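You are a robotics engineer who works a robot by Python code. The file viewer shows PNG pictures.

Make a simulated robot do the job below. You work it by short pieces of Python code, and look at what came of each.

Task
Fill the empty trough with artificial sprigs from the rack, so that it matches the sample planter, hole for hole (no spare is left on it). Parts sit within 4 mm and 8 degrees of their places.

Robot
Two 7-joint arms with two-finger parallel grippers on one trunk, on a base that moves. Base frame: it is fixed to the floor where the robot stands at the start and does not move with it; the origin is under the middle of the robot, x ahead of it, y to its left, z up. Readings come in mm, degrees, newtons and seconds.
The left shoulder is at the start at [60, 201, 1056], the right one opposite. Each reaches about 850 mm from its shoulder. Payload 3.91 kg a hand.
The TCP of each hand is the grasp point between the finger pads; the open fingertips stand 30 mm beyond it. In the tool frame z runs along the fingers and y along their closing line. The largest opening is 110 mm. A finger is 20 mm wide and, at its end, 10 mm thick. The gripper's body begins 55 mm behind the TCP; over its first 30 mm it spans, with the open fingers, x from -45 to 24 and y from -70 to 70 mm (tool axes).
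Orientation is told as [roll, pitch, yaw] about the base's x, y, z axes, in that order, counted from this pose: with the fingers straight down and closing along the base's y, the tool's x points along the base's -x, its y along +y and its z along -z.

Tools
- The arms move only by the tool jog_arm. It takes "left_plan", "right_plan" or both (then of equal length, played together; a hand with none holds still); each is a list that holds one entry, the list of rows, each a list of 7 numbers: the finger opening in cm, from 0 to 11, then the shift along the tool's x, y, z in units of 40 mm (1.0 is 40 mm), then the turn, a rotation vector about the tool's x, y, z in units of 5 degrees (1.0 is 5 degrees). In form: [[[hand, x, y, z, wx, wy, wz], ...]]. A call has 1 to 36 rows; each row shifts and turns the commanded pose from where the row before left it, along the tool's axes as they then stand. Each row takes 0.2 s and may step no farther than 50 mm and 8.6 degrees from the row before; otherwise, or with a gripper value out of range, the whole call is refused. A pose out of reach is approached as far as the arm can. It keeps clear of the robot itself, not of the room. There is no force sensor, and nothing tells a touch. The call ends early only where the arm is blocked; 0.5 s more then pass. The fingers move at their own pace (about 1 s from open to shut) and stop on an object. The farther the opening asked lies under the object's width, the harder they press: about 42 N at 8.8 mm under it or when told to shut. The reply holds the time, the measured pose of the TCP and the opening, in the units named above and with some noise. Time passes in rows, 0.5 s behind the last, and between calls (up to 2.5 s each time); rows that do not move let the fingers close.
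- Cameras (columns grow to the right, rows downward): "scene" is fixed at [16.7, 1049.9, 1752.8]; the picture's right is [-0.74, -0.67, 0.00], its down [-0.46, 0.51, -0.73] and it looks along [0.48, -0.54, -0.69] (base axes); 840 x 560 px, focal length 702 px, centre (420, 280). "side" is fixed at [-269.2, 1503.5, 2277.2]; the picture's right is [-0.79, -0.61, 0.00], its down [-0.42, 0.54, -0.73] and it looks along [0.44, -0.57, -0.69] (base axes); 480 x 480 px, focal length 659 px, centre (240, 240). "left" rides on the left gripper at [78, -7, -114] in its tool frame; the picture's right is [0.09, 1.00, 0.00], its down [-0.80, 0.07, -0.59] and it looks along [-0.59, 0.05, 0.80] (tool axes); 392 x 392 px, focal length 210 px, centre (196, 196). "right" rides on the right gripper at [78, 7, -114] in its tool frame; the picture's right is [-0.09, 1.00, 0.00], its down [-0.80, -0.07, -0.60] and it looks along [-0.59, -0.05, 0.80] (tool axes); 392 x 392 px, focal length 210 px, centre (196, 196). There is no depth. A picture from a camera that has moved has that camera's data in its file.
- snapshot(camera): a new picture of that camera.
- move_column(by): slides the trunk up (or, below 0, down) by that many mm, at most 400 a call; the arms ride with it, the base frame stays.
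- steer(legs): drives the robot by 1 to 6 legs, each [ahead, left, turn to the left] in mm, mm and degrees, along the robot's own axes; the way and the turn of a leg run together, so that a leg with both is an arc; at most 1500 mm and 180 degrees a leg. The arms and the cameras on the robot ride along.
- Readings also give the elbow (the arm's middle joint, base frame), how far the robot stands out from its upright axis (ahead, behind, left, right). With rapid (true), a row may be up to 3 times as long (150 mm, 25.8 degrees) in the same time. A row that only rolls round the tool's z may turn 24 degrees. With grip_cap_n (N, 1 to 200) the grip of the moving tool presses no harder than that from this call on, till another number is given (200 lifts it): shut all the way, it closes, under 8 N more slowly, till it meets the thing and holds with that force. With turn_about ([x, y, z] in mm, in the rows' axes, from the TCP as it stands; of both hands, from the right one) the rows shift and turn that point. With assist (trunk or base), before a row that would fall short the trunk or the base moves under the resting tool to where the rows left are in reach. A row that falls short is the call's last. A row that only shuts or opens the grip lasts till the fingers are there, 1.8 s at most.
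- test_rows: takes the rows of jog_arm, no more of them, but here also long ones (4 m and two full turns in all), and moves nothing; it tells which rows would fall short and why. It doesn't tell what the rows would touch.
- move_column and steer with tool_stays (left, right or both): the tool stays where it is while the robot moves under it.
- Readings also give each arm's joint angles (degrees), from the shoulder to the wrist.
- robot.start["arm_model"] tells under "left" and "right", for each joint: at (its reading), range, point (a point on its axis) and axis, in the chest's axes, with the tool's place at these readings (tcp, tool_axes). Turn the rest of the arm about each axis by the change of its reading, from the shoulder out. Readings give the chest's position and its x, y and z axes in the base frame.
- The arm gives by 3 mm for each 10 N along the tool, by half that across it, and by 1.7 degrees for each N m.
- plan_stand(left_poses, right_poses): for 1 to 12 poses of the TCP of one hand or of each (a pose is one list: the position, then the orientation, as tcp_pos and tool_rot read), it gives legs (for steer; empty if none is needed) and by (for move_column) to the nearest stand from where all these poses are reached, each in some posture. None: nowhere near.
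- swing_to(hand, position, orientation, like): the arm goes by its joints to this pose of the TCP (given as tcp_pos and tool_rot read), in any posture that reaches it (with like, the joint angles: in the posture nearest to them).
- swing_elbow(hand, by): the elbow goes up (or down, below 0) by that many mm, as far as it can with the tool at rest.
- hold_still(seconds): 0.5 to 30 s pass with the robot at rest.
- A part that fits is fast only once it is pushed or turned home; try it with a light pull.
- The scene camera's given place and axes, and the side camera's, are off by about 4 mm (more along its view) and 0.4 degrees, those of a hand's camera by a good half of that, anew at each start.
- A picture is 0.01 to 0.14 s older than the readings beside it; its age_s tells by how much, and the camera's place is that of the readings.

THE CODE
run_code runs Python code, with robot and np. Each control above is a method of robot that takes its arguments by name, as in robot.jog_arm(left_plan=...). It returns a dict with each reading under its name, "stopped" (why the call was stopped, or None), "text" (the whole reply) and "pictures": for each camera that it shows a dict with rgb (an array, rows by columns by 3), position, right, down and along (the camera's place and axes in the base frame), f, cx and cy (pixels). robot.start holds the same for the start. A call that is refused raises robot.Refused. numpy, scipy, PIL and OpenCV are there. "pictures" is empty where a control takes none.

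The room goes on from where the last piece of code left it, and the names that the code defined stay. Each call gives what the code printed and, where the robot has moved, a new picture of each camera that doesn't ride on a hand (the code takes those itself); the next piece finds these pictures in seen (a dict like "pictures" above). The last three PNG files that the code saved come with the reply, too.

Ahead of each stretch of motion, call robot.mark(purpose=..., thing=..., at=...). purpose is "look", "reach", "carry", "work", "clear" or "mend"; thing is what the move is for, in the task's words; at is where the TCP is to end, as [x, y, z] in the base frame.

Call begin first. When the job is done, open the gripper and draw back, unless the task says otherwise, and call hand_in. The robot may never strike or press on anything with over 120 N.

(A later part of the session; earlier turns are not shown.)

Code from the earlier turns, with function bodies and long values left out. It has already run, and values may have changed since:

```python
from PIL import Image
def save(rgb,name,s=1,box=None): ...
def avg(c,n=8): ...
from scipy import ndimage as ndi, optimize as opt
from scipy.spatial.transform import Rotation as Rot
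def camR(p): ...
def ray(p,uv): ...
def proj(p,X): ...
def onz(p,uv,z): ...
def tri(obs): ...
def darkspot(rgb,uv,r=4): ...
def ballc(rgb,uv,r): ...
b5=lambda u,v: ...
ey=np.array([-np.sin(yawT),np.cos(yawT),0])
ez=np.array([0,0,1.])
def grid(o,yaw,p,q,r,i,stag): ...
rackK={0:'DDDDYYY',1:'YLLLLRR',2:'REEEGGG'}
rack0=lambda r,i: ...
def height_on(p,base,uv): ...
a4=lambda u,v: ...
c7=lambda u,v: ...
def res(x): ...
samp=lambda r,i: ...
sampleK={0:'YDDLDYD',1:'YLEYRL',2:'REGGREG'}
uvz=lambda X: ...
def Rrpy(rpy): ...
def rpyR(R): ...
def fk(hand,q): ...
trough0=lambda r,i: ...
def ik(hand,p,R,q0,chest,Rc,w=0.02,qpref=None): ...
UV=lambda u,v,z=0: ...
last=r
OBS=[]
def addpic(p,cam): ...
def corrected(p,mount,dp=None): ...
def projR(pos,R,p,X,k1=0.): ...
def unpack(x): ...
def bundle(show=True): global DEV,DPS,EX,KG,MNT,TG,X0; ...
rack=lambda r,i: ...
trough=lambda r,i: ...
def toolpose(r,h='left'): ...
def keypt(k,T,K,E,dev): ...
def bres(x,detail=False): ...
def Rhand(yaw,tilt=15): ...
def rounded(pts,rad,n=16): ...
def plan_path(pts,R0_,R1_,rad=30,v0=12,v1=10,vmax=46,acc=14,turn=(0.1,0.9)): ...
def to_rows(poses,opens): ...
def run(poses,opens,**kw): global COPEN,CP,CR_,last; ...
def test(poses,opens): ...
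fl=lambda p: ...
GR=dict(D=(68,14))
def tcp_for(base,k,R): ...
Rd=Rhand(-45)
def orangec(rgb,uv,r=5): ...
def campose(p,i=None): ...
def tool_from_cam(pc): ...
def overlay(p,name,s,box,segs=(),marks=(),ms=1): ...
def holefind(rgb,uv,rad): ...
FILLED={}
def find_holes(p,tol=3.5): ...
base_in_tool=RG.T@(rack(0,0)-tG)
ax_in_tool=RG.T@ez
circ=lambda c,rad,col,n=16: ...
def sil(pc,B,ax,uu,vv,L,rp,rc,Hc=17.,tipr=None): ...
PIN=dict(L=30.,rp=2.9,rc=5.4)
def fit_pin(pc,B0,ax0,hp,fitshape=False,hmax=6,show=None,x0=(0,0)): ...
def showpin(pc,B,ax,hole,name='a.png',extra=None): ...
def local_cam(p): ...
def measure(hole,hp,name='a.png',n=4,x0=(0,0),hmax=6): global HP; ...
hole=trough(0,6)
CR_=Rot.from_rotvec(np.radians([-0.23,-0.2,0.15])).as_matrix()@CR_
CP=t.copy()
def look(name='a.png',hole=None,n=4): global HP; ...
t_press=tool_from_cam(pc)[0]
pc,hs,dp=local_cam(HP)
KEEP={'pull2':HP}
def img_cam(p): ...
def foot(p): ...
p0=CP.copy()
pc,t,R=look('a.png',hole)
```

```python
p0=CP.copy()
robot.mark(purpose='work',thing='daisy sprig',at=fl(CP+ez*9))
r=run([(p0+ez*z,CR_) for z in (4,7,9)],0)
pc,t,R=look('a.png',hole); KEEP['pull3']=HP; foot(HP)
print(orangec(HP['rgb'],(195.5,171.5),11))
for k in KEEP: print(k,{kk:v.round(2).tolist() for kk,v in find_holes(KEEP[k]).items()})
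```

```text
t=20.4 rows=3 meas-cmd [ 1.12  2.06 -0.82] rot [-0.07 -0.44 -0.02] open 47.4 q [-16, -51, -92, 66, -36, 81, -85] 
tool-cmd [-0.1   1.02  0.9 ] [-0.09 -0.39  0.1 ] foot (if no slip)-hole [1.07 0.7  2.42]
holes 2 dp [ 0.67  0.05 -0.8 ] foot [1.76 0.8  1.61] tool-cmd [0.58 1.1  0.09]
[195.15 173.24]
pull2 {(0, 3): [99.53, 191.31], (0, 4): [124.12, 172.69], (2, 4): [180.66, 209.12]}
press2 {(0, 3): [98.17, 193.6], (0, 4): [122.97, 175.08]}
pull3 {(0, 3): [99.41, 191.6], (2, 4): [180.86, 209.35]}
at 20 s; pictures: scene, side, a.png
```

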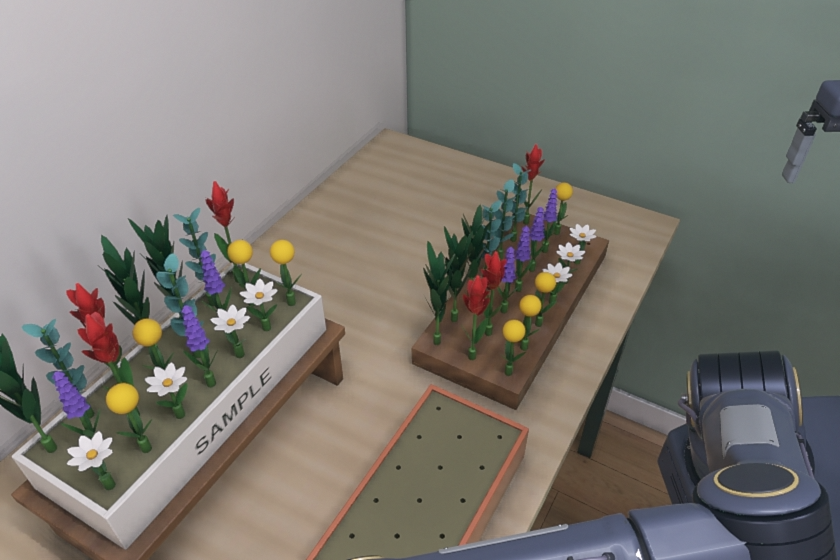

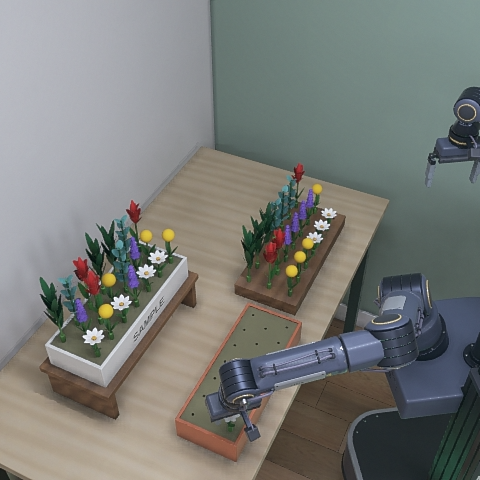

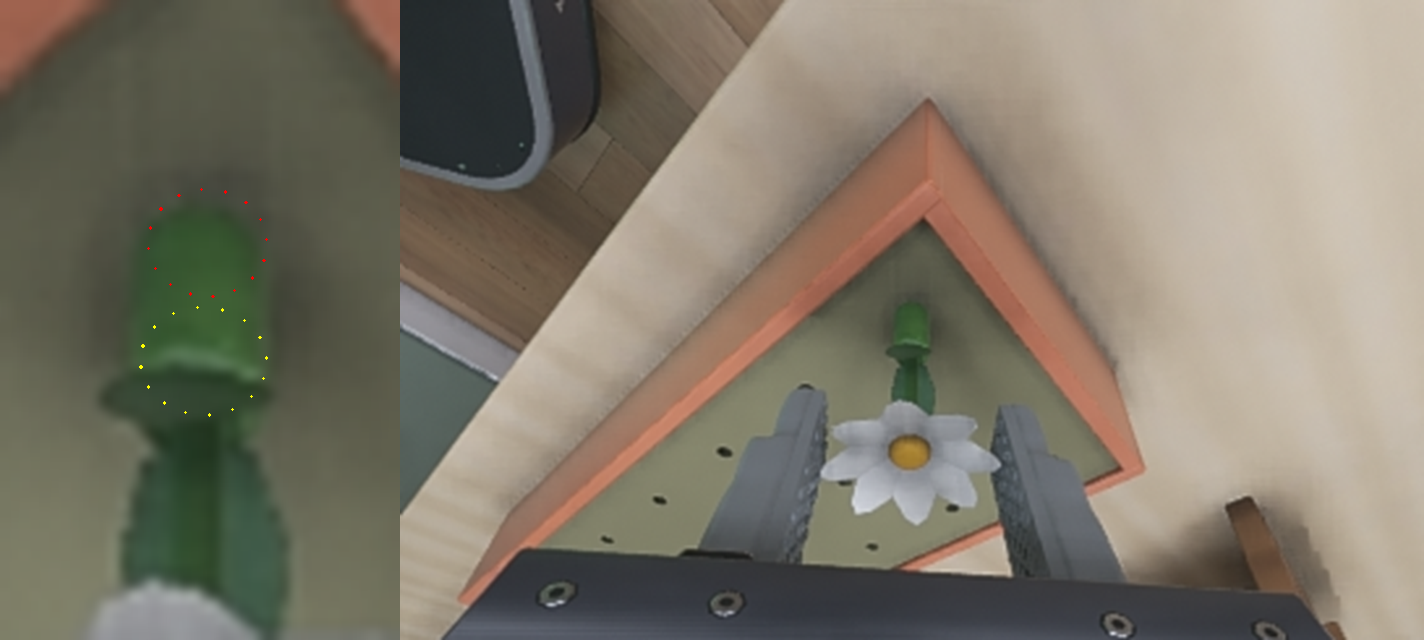

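```python
p0=CP.copy()
robot.mark(purpose='mend',thing='daisy sprig',at=fl(CP+ez*30))
r=run([(p0+ez*z+np.array([-.8,-.6,0]),CR_) for z in (8,20,29)],0,grip_cap_n=35)
base_in_tool=base_in_tool+ax_in_tool*1.8
t,R,B,ax,tip=measure(hole,72,'a.png')
```

```text
t=21.4 rows=3 meas-cmd [ 1.82  0.46 -0.22] rot [-0.15 -0.03  0.1 ] open 46.7 q [-15, -49, -91, 63, -35, 85, -85] 
holes 5 dp [-0.22  1.1  -0.94] fit [-1.09 -1.1 ] 0.016 [0.01 0.17] tip-hole [-1.91 -2.27  4.36] foot-hole [-1.32 -2.02 32.86] tilt [1.19 0.49] tool-cmd [ 0.71 -0.08  0.56]
at 21 s; pictures: scene, side, a.png
```

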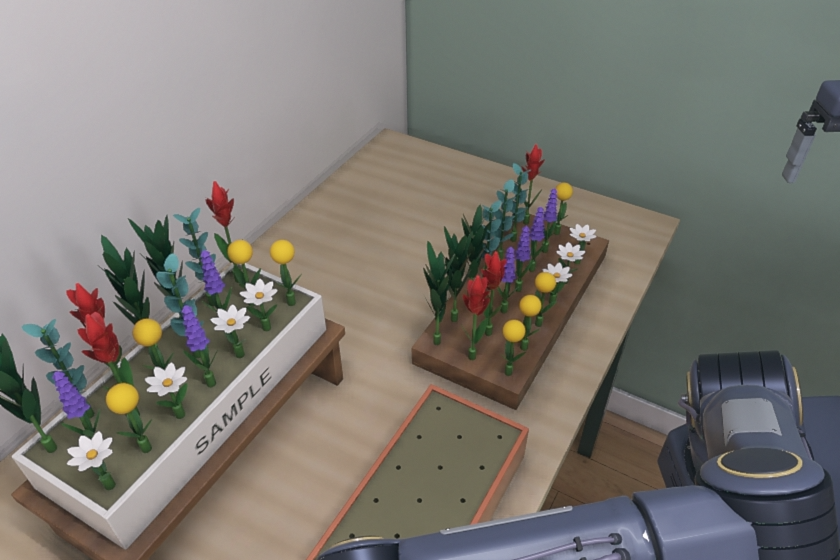

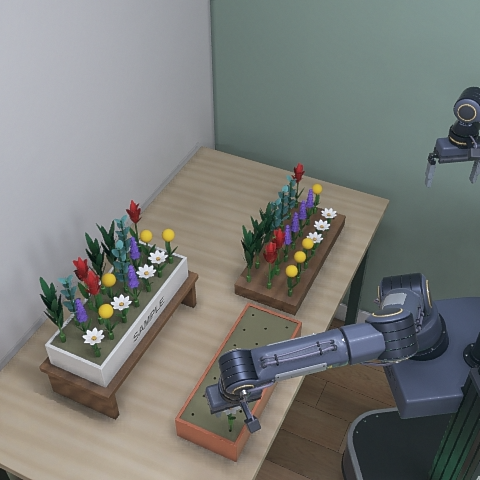

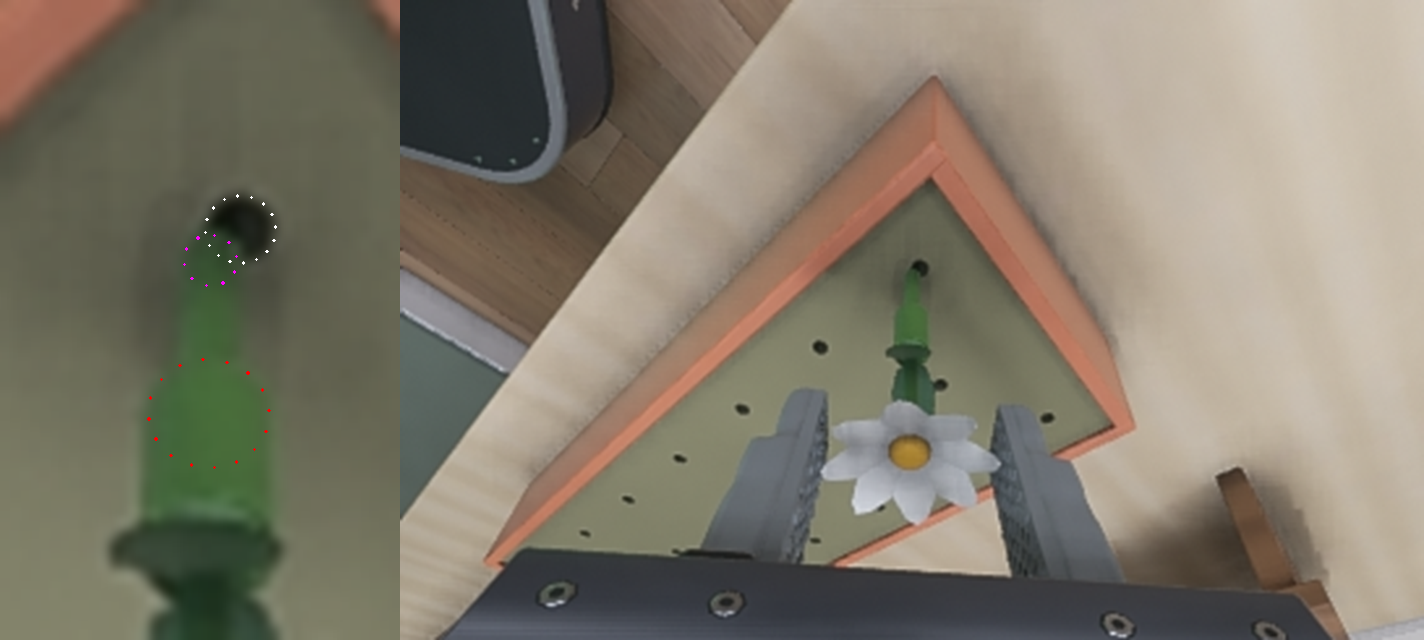

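```python
d=hole-tip; dxy=np.array([d[0],d[1]-0.3,0]); p0=CP+dxy; depth=(B-hole)[2]
robot.mark(purpose='work',thing='daisy sprig',at=fl(p0-ez*depth))
r=run([(p0-ez*z,CR_) for z in (1,3,7,14,22,29,depth+1,depth+5,depth+9)],0)
pc,t,R=look('a.png',hole); KEEP['press3']=HP; foot(HP); print(orangec(HP['rgb'],(195.5,172.5),11))
r=run([(p0-ez*(depth+3),CR_),(p0-ez*(depth+1),CR_)],0)
r=run([(CP,CR_),(CP+ez*2,CR_),(CP+ez*5,CR_)],0,grip_cap_n=1.5)
pc,t,R=look('b.png',hole); KEEP['pull4']=HP; foot(HP); print(orangec(HP['rgb'],(195.5,172.5),11))
```

```text
t=23.5 rows=9 meas-cmd [1.81 1.79 9.04] rot [-0.04 -0.58  0.1 ] open 46.7 q [-17, -52, -93, 65, -36, 81, -85] 
tool-cmd [1.46 1.16 9.45] [ 0.14 -0.57  0.2 ] foot (if no slip)-hole [ 3.98  2.54 -0.08]
holes 3 dp [-0.6  -0.98  0.04] foot [ 3.3   1.46 -0.06] tool-cmd [0.81 0.12 9.47]
[195.11 173.19]
t=24.1 rows=2 meas-cmd [2.71 2.19 1.24] rot [-0.34 -0.15  0.17] open 46.7 q [-17, -52, -93, 65, -36, 82, -85] 
t=25.2 rows=3 meas-cmd [ 1.81  3.99 -1.96] rot [-0.01  0.    0.02] open 47.5 q [-17, -52, -93, 65, -36, 82, -85] 
tool-cmd [ 2.42  1.83 -1.83] [ 0.01 -0.15  0.11] foot (if no slip)-hole [4.35 3.03 1.61]
holes 2 dp [-0.66 -0.42  0.07] foot [3.66 2.56 1.68] tool-cmd [ 1.74  1.37 -1.76]
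[195.01 173.73]
at 25 s; pictures: scene, side, a.png, b.png
```

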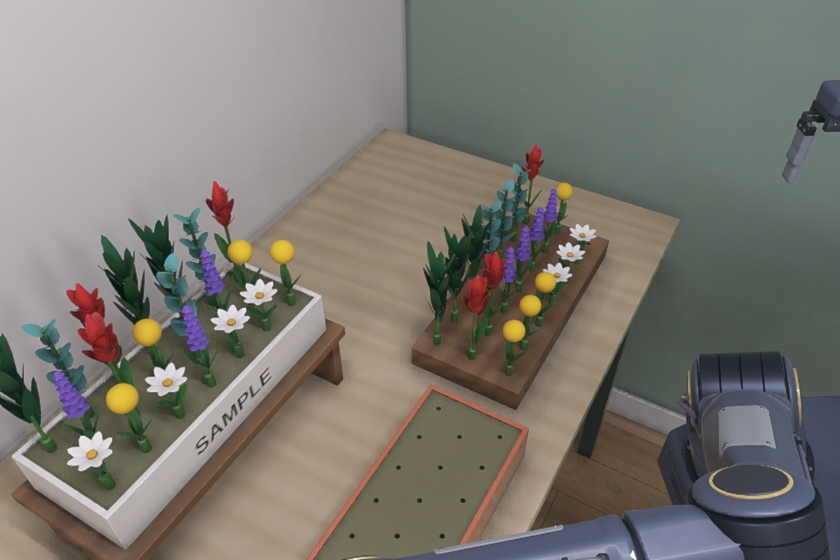

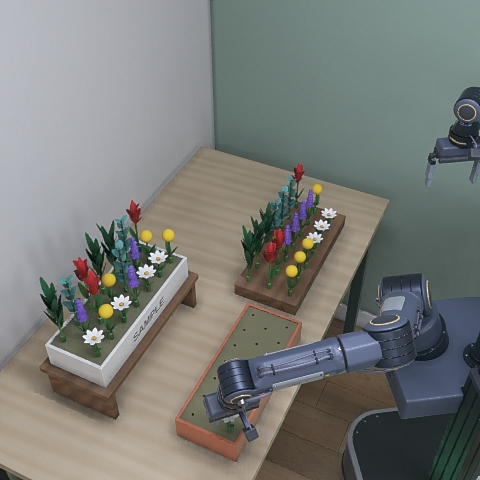

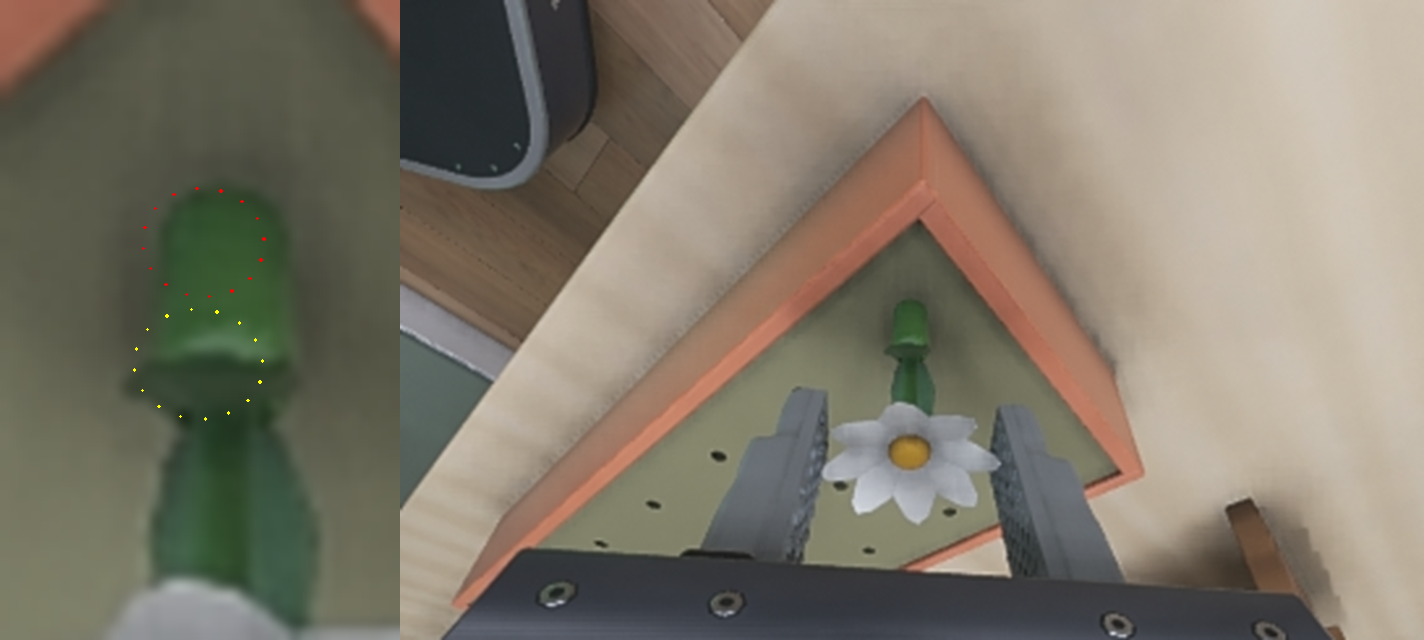

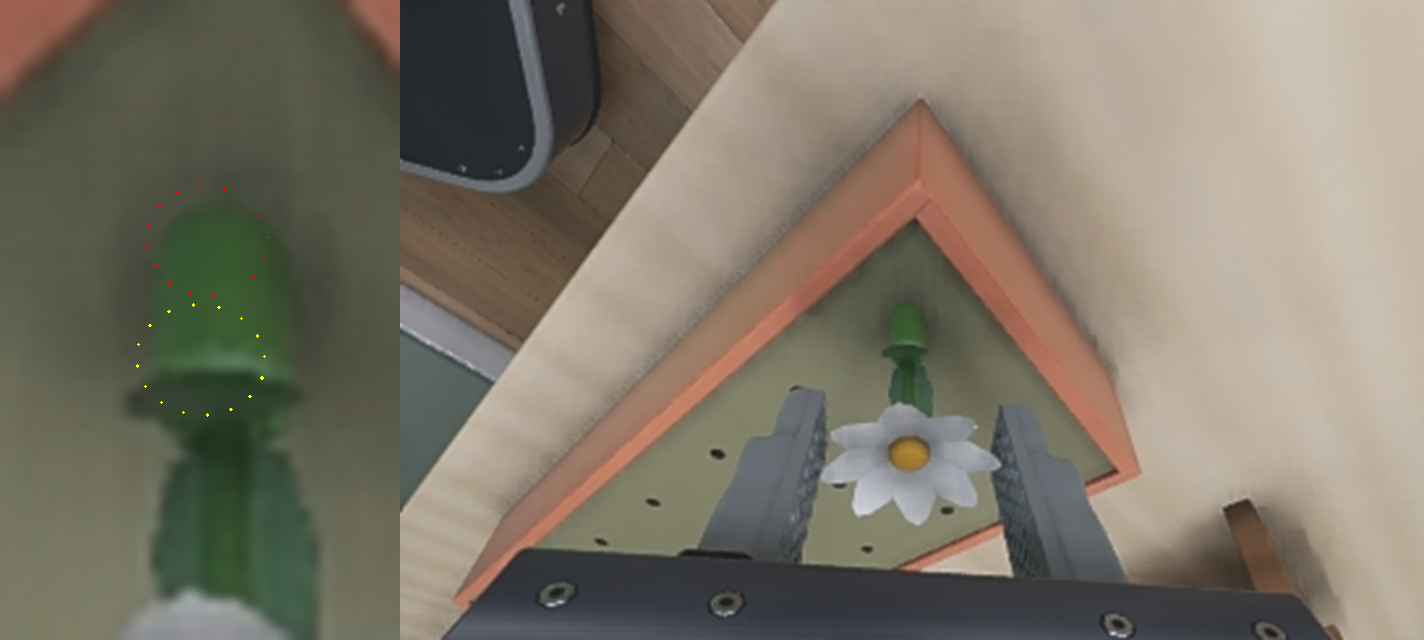

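```python
# small filter for the commanded frame (position, rotation in rad)
KP=np.diag([1.5**2]*3+[np.radians(0.12)**2]*3); KLAST=CP.copy()
def skew(v): return np.array([[0,-v[2],v[1]],[v[2],0,-v[0]],[-v[1],v[0],0]])
def sync(t,R,sp=1.0,sr=0.17):
    global KP,KLAST,CP,CR_
    F=np.eye(6); F[:3,3:]=-skew(CP-KLAST); KP=F@KP@F.T+np.diag([.2**2]*3+[np.radians(.005)**2]*3)
    z=np.r_[t-CP,Rot.from_matrix(R@CR_.T).as_rotvec()]; Rm=np.diag([sp**2]*3+[np.radians(sr)**2]*3)
    K=KP@np.linalg.inv(KP+Rm); x=K@z; KP=(np.eye(6)-K)@KP
    CP=CP+x[:3]; CR_=Rot.from_rotvec(x[3:]).as_matrix()@CR_; KLAST=CP.copy()
def both(p):
    t1,R1=toolpose(last); t2,R2=tool_from_cam(campose(p))
    return (t1+t2)/2,Rot.from_matrix([R1,R2]).mean().as_matrix()
robot.mark(purpose='carry',thing='daisy sprig',at=fl(CP+np.array([-2.5,-1.5,-4])))
r=run([(CP+np.array([-1.5,-1,-2]),CR_),(CP+np.array([-2.5,-1.8,-4.5]),CR_)],0)
robot.mark(purpose='clear',thing='daisy sprig',at=fl(CP+ez*45))
p0=CP.copy()
r=run([(p0,CR_)]+[(p0+ez*z,CR_) for z in (8,24,45)],58,grip_cap_n=15)
FILLED[(0,6)]='D'; RACK={(r_,i_):k for r_ in rackK for i_,k in enumerate(rackK[r_])}; del RACK[(0,0)]
pc,t,R=look('a.png',hole); sync(*both(HP))
GR['D']=(70,14)
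g=tcp_for(rack(0,1),'D',Rd); hov=g+ez*32
ps=plan_path([CP,UV(400,450,CP[2]+15),UV(405,100,hov[2]+50),hov+ez*25,hov],CR_,Rd,rad=[80,60,15])
robot.mark(purpose='reach',thing='daisy sprig in the rack',at=fl(g))
r=run(ps,58)
HP=avg('left',4); tt,RR=both(HP); print('both-cmd',tt-CP); sync(tt,RR); print(tt-CP)
save(HP['rgb'][:245],'b.png',3)
```

```text
t=26.4 rows=2 meas-cmd [ 2.41  2.69 -0.66] rot [0.09 0.17 0.22] open 47.7 q [-16, -52, -93, 66, -37, 81, -85] 
t=28.5 rows=4 meas-cmd [ 0.11  3.69 -1.36] rot [0.01 0.22 0.2 ] open 57.8 q [-16, -49, -90, 62, -35, 87, -85] 
tool-cmd [ 1.18  2.74 -0.63] [-0.03  0.13  0.1 ] foot (if no slip)-hole [ 0.24  2.07 43.29]
t=33.7 rows=20 meas-cmd [ 0.62 -1.31 -0.72] rot [-0.14 -0.03 -0.13] open 57.8 q [19, 22, 22, 100, -41, 50, 33] 
both-cmd [ 0.33 -1.3  -0.1 ]
[ 0.31 -0.71 -0.25]
at 34 s; pictures: scene, side, a.png, b.png
```

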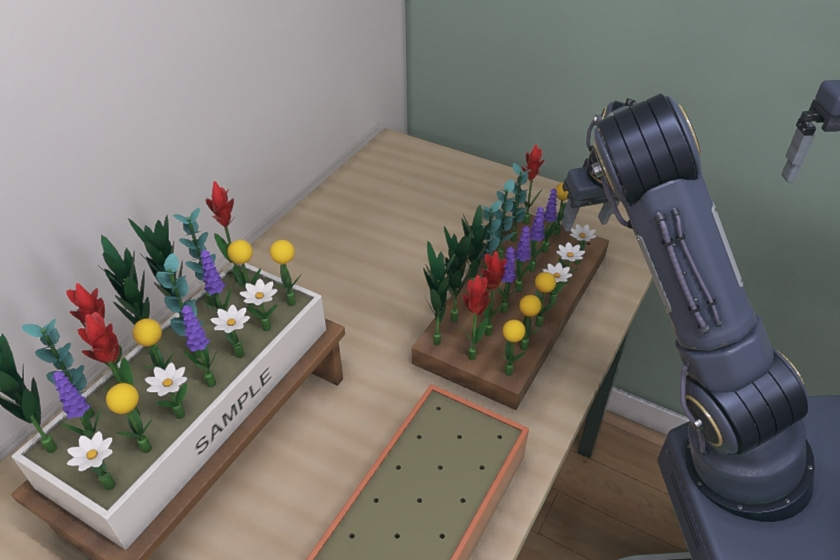

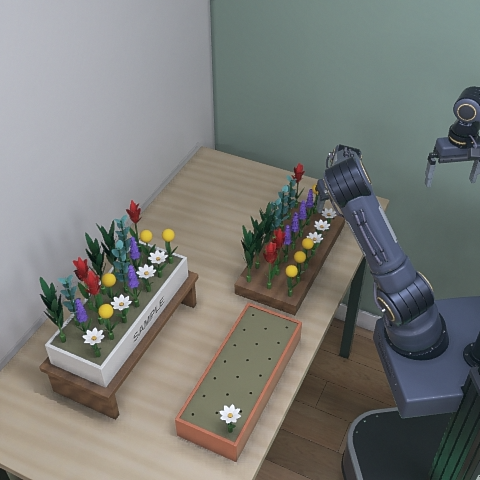

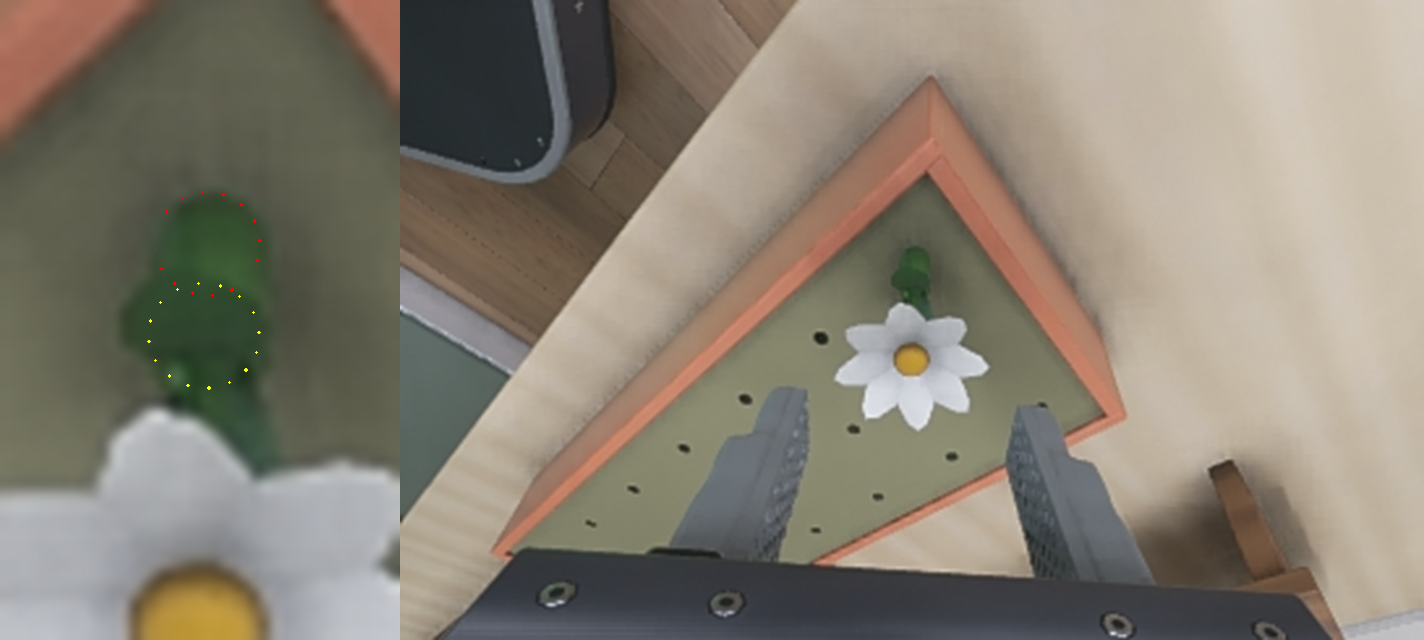

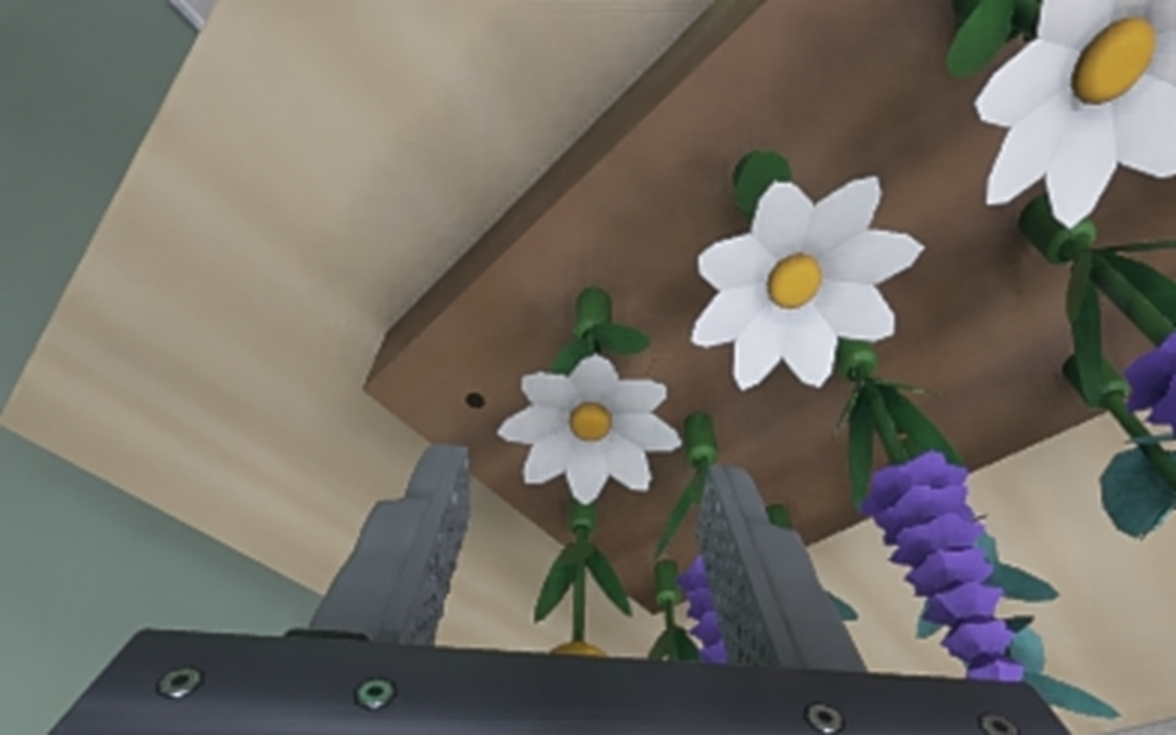

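```python
def add_rack_pic(p,rerun=True):
    """put the daisy and ball centres and the empty rack holes of a hand picture in the fit"""
    i=addpic(p,'left'); pc=campose(p); a=p['rgb']; got=[]
    for r_ in range(3):
        for i_ in range(7):
            k=RACK.get((r_,i_))
            X=keypt(('H',r_,i_),TG,KG,EX,DEV) if k in('D','Y') else rack(r_,i_)
            z=(X-pc['position'])@pc['along']
            if z<50: continue
            uv=proj(pc,X); s=p['f']/z
            rad=dict(D=8,Y=21).get(k,6)*s*(1.0+0.6*np.hypot(uv[0]-196,uv[1]-196)/200)
            if not(rad<uv[0]<390-rad and rad<uv[1]<212-rad*0.7): continue
            try:
                if k=='D': c=orangec(a,uv,int(rad)); sg=.5
                elif k=='Y' and np.hypot(uv[0]-196,uv[1]-196)<110:
                    c,dia=ballc(a,uv,int(rad)); sg=.7
                    if abs(dia/s-32)>2.5: continue
                elif k is None:
                    g_=a.mean(2); c,ar=darkspot(a,uv,int(3.5*s*1.4+2)); sg=.3
                    x,y=int(c[0]),int(c[1]); r2=int(3.5*s*1.4+2); w=a[y-r2:y+r2+1,x-r2:x+r2+1]
                    ring=np.concatenate([w[0],w[-1],w[:,0],w[:,-1]])
                    if g_[y,x]>0.65*ring.mean() or (ring[:,0]-ring[:,1]).min()<8: continue
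                else: continue
            except Exception as e: continue
            if np.linalg.norm(c-uv)<3.0:
                OBS.append((i,('K' if k is None else 'H',r_,i_),c,sg)); got.append(((r_,i_),k,(c-uv).round(1).tolist()))
    print(got)
    if rerun: bundle(False)
    return i
def grip(key,R,w0,cap=20,dxy=None):
    global base_in_tool,ax_in_tool,HELD,GP
    k=RACK[key]; g=tcp_for(rack(*key),k,R)
    if dxy is not None: g=g+dxy
    robot.mark(purpose='reach',thing=NAME[k]+' in the rack',at=fl(g))
    ps=plan_path([CP,g],CR_,R,v0=12,v1=6)
    run(ps+[ps[-1]],[w0]*len(ps)+[0],grip_cap_n=cap)
    GP=avg('left',4); t,Rr=both(GP)
    t=0.5*(t+CP); Rr=Rot.from_matrix([Rr,CR_]).mean().as_matrix()
    base_in_tool=Rr.T@(rack(*key)-t); ax_in_tool=Rr.T@ez; HELD=k; del RACK[key]
    print('base in tool',base_in_tool)
NAME=dict(D='daisy sprig',Y='yellow ball sprig',L='lavender sprig',R='red bloom sprig',E='eucalyptus sprig',G='green leaf sprig')
def local_cam(p): return img_cam(p)
i=add_rack_pic(HP); print('K',KG,'E',EX,'T',TG)
t,R=tool_from_cam(campose(HP,i)); print('tool-cmd',t-CP)
def hover_over(key,R,above=7):
    """TCP for the pin's tip that far above the hole"""
    bt=base_in_tool.copy(); bt[1]=0
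    return trough(*key)+ez*(PIN['L']+above)-R@bt
grip((0,1),Rd,58,dxy=-(t-CP)*[.7,.7,0])
key=(0,4); hole=trough(*key); hv=hover_over(key,Rd)
pts=[CP,CP+ez*50,UV(395,110,CP[2]+80),UV(398,450,hv[2]+25),hv+ez*22,hv]
ps=plan_path(pts,CR_,Rd,rad=[18,50,80,18],v0=10,v1=7)
robot.mark(purpose='carry',thing=NAME[HELD],at=fl(hv-ez*35))
run(ps,0)
t,R,B,ax,tip=measure(hole,72); sync(*both(HP))
```

```text
[((0, 0), None, [-0.8, 0.7]), ((0, 1), 'D', [-1.0, 0.3]), ((0, 2), 'D', [-1.1, 0.2])]
K [457.64  87.87 885.13  12.19  60.    62.  ] E [98.96 63.47 -0.    0.27] T [311.31 558.51 911.82  12.02  56.    49.  ]
tool-cmd [ 0.17 -0.19  0.23]
t=36.0 rows=3 meas-cmd [-0.32  1.17 -0.16] rot [0.27 0.06 0.05] open 47.9 q [20, 24, 21, 103, -45, 46, 37] 
base in tool [17.47 -0.56 81.6 ]
t=41.0 rows=19 meas-cmd [-0.7   0.49  1.14] rot [0.19 0.12 0.03] open 47.8 q [1, -41, -79, 89, -29, 74, -75] 
holes 9 dp [ 0.18 -0.56  0.42] fit [-0.19 -1.53] 0.013 [0.01 0.17] tip-hole [-1.35 -1.12  8.77] foot-hole [-1.02 -0.74 37.27] tilt [0.66 0.78] tool-cmd [-0.14  0.16  1.78]
at 41 s; pictures: scene, side, a.png
```

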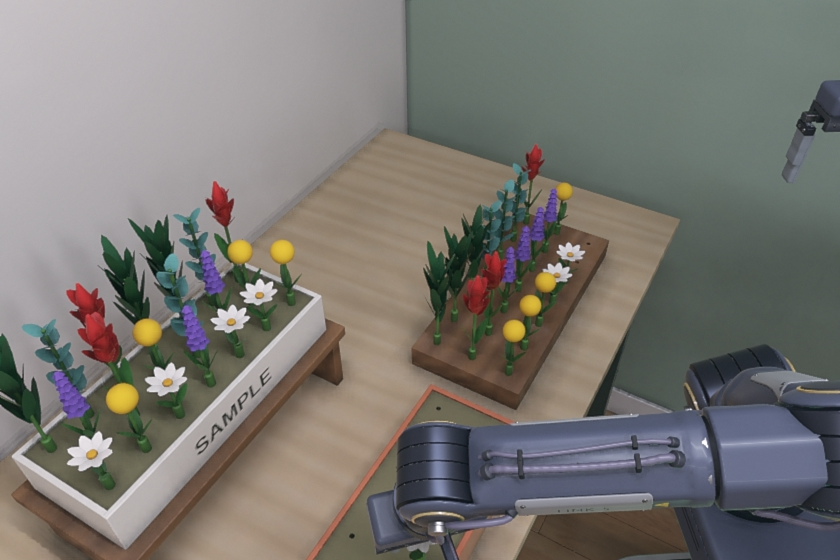

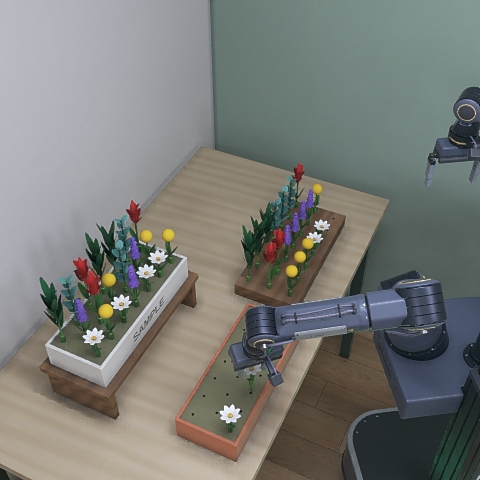

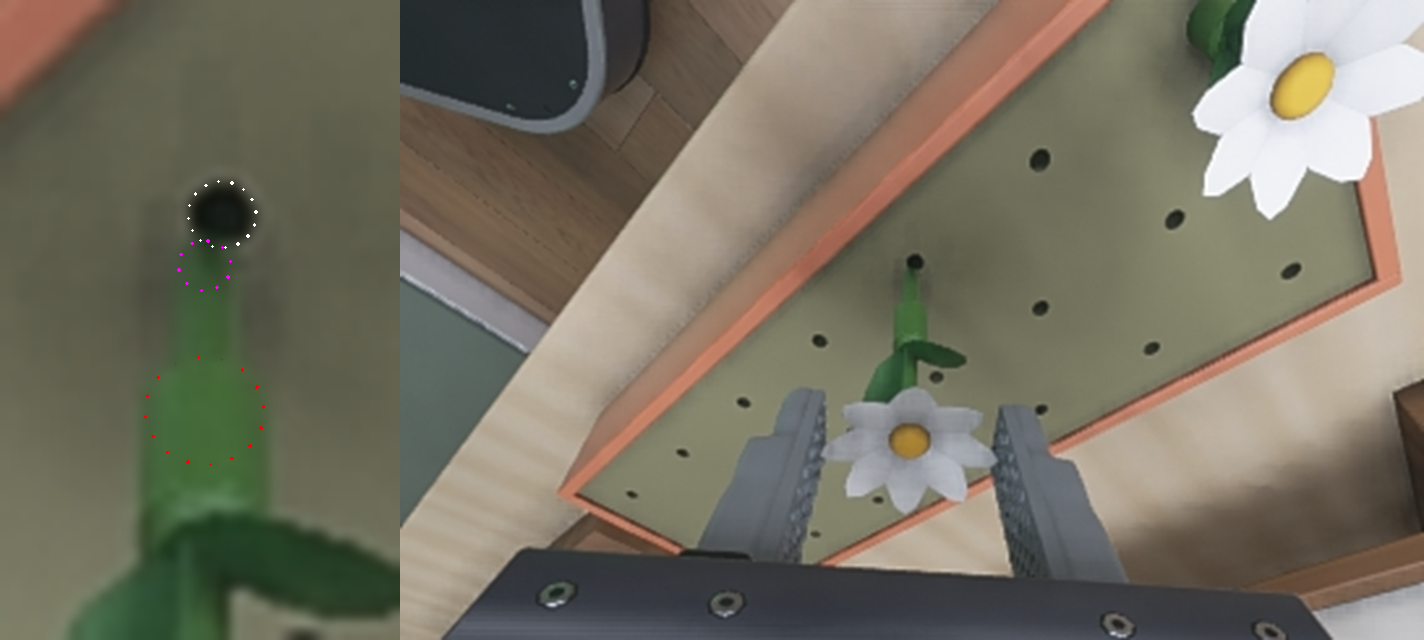

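```python
def insert(key,B,ax,tip,hp,press=2.5,name='a.png'):
    hole=trough(*key); d=(hole-tip)*[1,1,0]; gap=(tip-hole)[2]; depth=(B-hole)[2]
    d2=(hole-(B+ax*hp))*[1,1,0]          # shift that puts the held point upright over the hole
    p0=CP.copy()
    zs=[max(gap-4.5,0.3*gap),gap-1,gap+3,gap+10,gap+19,depth-2,depth+press]
    ws=[0,0,0,0.3,0.7,1,1]
    ps=[(p0+d*(1-w)+d2*w-ez*z,CR_) for z,w in zip(zs,ws)]
    robot.mark(purpose='carry',thing=NAME[HELD],at=fl(ps[-1][0]+ez*press))
    run(ps,0)
    global HP
    HP=p=avg('left',4); pc,hs,dp=img_cam(p); t,R=tool_from_cam(pc)
    print('seated? holes',len(hs),'tool-cmd',t-CP,'foot-hole (no slip)',(t+R@base_in_tool-hole))
    showseat(pc,hole,name)
    return (t+R@base_in_tool-hole)[2],(t-CP)[2]
def showseat(pc,hole,name):
    mk=circ(hole,PIN['rc'],(255,0,0))+circ(hole+ez*20,PIN['rc'],(255,255,0))
    c=proj(pc,hole).astype(int); box=(c[0]-20,c[1]-20,c[0]+20,c[1]+28)
    im1=overlay(pc,None,10,box,[],mk,1.2); full=Image.fromarray(np.clip(pc['rgb'][0:245],0,255).astype(np.uint8)).resize((768,480),Image.LANCZOS)
    Image.fromarray(np.hstack([np.array(im1),np.array(full)])).save(name)
insert(key,B,ax,tip,72)
```

```text
t=42.7 rows=7 meas-cmd [0.08 0.45 4.11] rot [ 0.34 -0.49  0.05] open 47.8 q [-2, -44, -83, 92, -31, 68, -75] 
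seated? holes 7 tool-cmd [-0.19 -0.1   4.87] foot-hole (no slip) [ 0.33 -0.01  1.12]
at 43 s; pictures: scene, side, a.png
```

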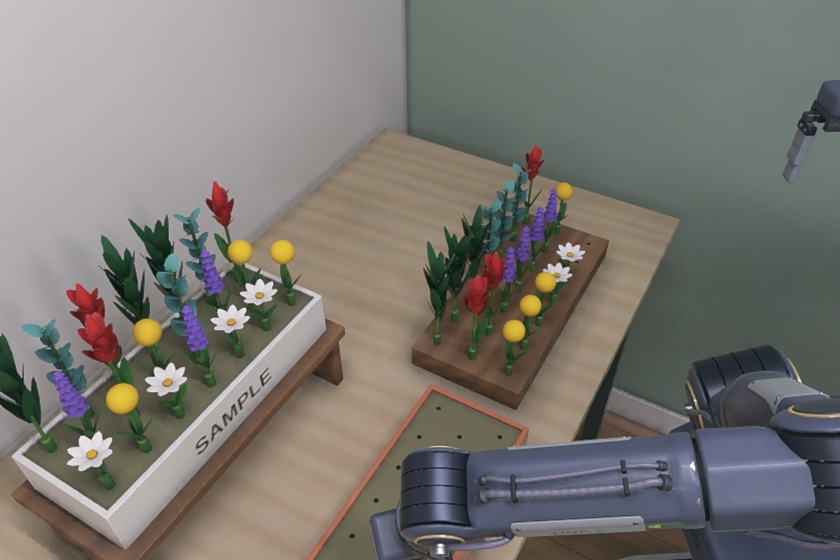

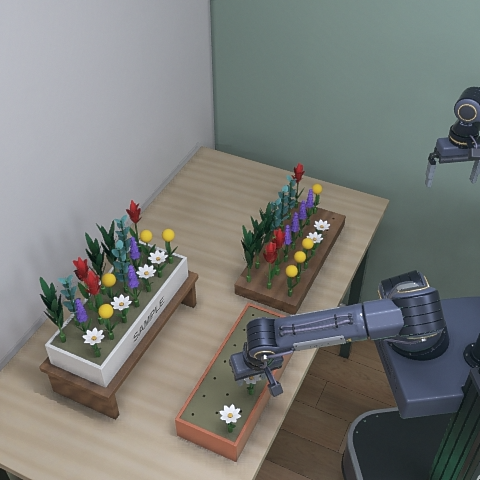

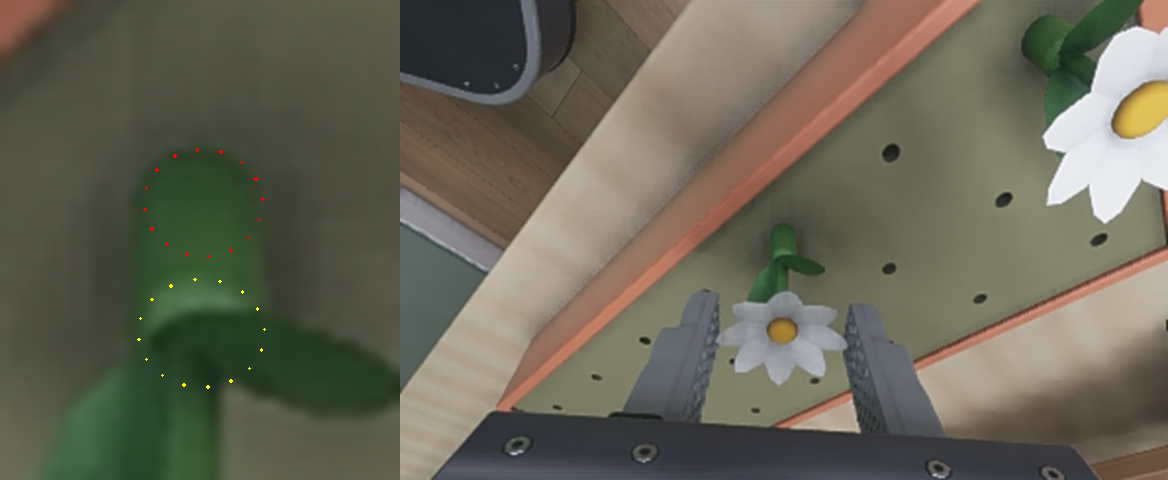

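```python
ENV=dict(
 D=[(0,5.5),(18,5.5),(40,22),(60,22),(70,24.5),(74,24.5)],
 Y=[(0,5.5),(18,5.5),(50,25),(75,25),(84,8),(92,13.5),(100,16),(108,13.5),(113,9),(116,0)],
 L=[(0,5.5),(18,5.5),(50,24),(72,24),(76,14.5),(90,14.5),(143,4)],
 R=[(0,5.5),(22,5.5),(70,26),(95,26),(102,10),(125,22),(150,22),(170,16),(180,4)],
 E=[(0,5.5),(40,5.5),(60,26),(172,25)],
 G=[(0,5.5),(50,5.5),(90,27),(203,27)])
def mksdf():
    global SDF
    SDF={}
    for k,e in ENV.items():
        e=np.array(e,float); hh,rr=np.mgrid[0:400,0:200]
        ins=rr<=np.interp(hh,e[:,0],e[:,1],right=-1)
        SDF[k]=ndi.distance_transform_edt(~ins)-ndi.distance_transform_edt(ins)*1.0+np.where(ins,.5,-.5)
mksdf()
def boxpts(lo,hi,st=5):
    g=np.stack(np.meshgrid(*[np.linspace(a,b,max(int(np.ceil((b-a)/st)),1)+1) for a,b in zip(lo,hi)],indexing='ij'),-1).reshape(-1,3)
    return g[(np.isclose(g,lo)|np.isclose(g,hi)).any(1)]
BODY=np.vstack([boxpts((-45,-70,-85),(24,70,-55),7),boxpts((-50,-70,-135),(30,70,-85),10),boxpts((63,-29,-145),(107,15,-101),8),boxpts((30,-17,-135),(70,3,-112),8)])
def fingerpts(w):
    f=np.vstack([boxpts((-10,w/2,5),(10,w/2+11.75,30),4),boxpts((-10,w/2,-55),(10,w/2+19,5),5)]); return np.vstack([f,f*[1,-1,1]])
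def sprigpts(k):
    e=np.array(ENV[k],float); hs=np.unique(np.r_[e[:,0],np.arange(0,e[-1,0],8)]); a=np.arange(16)*np.pi/8
    P_=[[np.interp(h,e[:,0],e[:,1])*np.cos(x),np.interp(h,e[:,0],e[:,1])*np.sin(x),h] for h in hs for x in a]
    P_+=[[3*np.cos(x),3*np.sin(x),h] for h in(-30,-20,-10) for x in a[::2]]
    return np.array(P_)
def standing(rk=None,fi=None):
    rk=RACK if rk is None else rk; fi=FILLED if fi is None else fi
    return [(('rack',)+k,rack(*k),v) for k,v in rk.items()]+[(('trough',)+k,trough(*k),v) for k,v in fi.items()]
SAMPLE=[(('sample',r_,i_),samp(r_,i_)+np.array([4,2,-3]),k) for r_ in (0,) for i_,k in enumerate(sampleK[r_])]
def mindist(W,objs):
    best=(99.,None); lo,hi=W.min(0)-70,W.max(0)+70
    for n,b,k in objs:
        if not(lo[0]<b[0]<hi[0] and lo[1]<b[1]<hi[1]): continue
        rr=np.hypot(W[:,0]-b[0],W[:,1]-b[1]); d=ndi.map_coordinates(SDF[k],[np.clip(W[:,2]-b[2],0,399),np.clip(rr,0,199)],order=1).min()
        if d<best[0]: best=(round(float(d),1),n+(k,))
    return best
def clearance(poses,w,held=None,skip=(),objs=None,start=None,sub=4):
    objs=[o for o in (standing() if objs is None else objs) if o[0] not in skip]+SAMPLE
    seq=[start or (CP,CR_)]+list(poses); out={}
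    parts={'fingers':fingerpts(w),'body':BODY}
    if held is not None:
        k,bt,at=held; e1=np.cross([0,1,0],at); e1/=np.linalg.norm(e1); parts['sprig']=bt+sprigpts(k)@np.array([e1,np.cross(at,e1),at])
    for (p,R),(q,Q) in zip(seq[:-1],seq[1:]):
        rv=Rot.from_matrix(Q@R.T).as_rotvec()
        for s in np.arange(1,sub+1)/sub:
            Rr=Rot.from_rotvec(rv*s).as_matrix()@R; pp=p+(q-p)*s
            for n,P_ in parts.items():
                d=mindist(pp+P_@Rr.T,objs)
                if n not in out or d[0]<out[n][0]: out[n]=d
    return out
def release(key,w,up,relieve=2.5):
    global HELD
    p0=CP+ez*relieve
    robot.mark(purpose='clear',thing=NAME[HELD],at=fl(p0+ez*up))
    ps=[(p0,CR_),(p0,CR_)]+plan_path([p0,p0+ez*up],CR_,CR_,v0=8,v1=22)
    run(ps,[0]+[w]*(len(ps)-1))
    FILLED[key]=HELD; HELD=None
def go(pts,R,w,rad,purpose,thing,at,held=False,skip=(),need=3,**kw):
    ps=plan_path(pts,CR_,R,rad=rad,**kw)
    c=clearance(ps,WG if held else w,(HELD,base_in_tool,ax_in_tool) if held else None,skip); print('clearance',c)
    if min(v[0] for v in c.values())<need: raise RuntimeError('too close')
    robot.mark(purpose=purpose,thing=thing,at=fl(at))
    return run(ps,w)
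release((0,4),58,36)
g=tcp_for(rack(0,2),'D',Rd); hov=g+ez*32
go([CP,CP+ez*15-ey*40,UV(405,400,hov[2]+55),UV(415,160,hov[2]+50),hov+ez*22,hov],Rd,58,[20,80,50,15],'reach','daisy sprig in the rack',g,v0=16)
HP=avg('left',4); sync(*both(HP))
i=add_rack_pic(HP); t,R=tool_from_cam(campose(HP,i)); print('tool-cmd',t-CP,'K',KG[:4],EX[:2])
save(HP['rgb'][:245],'b.png',2)
print(clearance([(g,Rd)],58,skip=[('rack',0,2)]))
grip((0,2),Rd,58,dxy=-(t-CP)*[.5,.5,0]); WG=last['left_opening']
key=(0,2); hole=trough(*key); hv=hover_over(key,Rd)
go([CP,CP+ez*50,UV(392,165,CP[2]+80),UV(398,430,hv[2]+25),hv+ez*22,hv],Rd,0,[18,50,80,18],'carry',NAME[HELD],hv-ez*35,held=True,v0=10,v1=7)
t,R,B,ax,tip=measure(hole,72); sync(*both(HP))
```

```text
t=44.4 rows=4 meas-cmd [-0.02 -0.05 -1.19] rot [ 0.02  0.08 -0.21] open 57.6 q [1, -41, -79, 90, -29, 73, -75] 
clearance {'fingers': (10.9, ('rack', 0, 2, 'D')), 'body': (31.4, ('rack', 1, 3, 'L'))}
t=48.5 rows=16 meas-cmd [-1.16  1.46 -0.06] rot [ 0.08 -0.05 -0.17] open 57.6 q [23, 13, 18, 110, -36, 46, 25] 
[((0, 0), None, [0.9, 0.3]), ((0, 1), None, [1.1, 0.4]), ((0, 2), 'D', [1.4, 0.8]), ((0, 3), 'D', [1.4, 1.3])]
tool-cmd [-0.58 -0.27 -0.65] K [457.87  87.99 884.99  12.2 ] [99.11 63.64]
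{'fingers': (5.7, ('rack', 1, 2, 'L')), 'body': (11.9, ('rack', 1, 3, 'L'))}
t=51.6 rows=4 meas-cmd [ 0.23 -0.69  0.38] rot [ 0.11 -0.19 -0.15] open 46.0 q [22, 16, 16, 111, -39, 41, 29] 
base in tool [18.75  0.29 81.52]
clearance {'fingers': (6.5, ('rack', 1, 2, 'L')), 'body': (11.8, ('rack', 1, 3, 'L')), 'sprig': (10.2, ('rack', 0, 3, 'D'))}
t=55.5 rows=15 meas-cmd [ 1.54  0.24 -1.07] rot [ 0.16 -0.11 -0.05] open 46.0 q [14, -36, -62, 108, -24, 64, -64] 
holes 7 dp [ 0.37 -0.   -0.07] fit [ 1.03 -0.32] 0.012 [0.01 0.17] tip-hole [ 3.1  -1.49  6.43] foot-hole [ 2.69 -1.26 34.93] tilt [-0.81  0.45] tool-cmd [ 1.58 -0.7  -0.58]
at 56 s; pictures: scene, side, b.png, a.png
```

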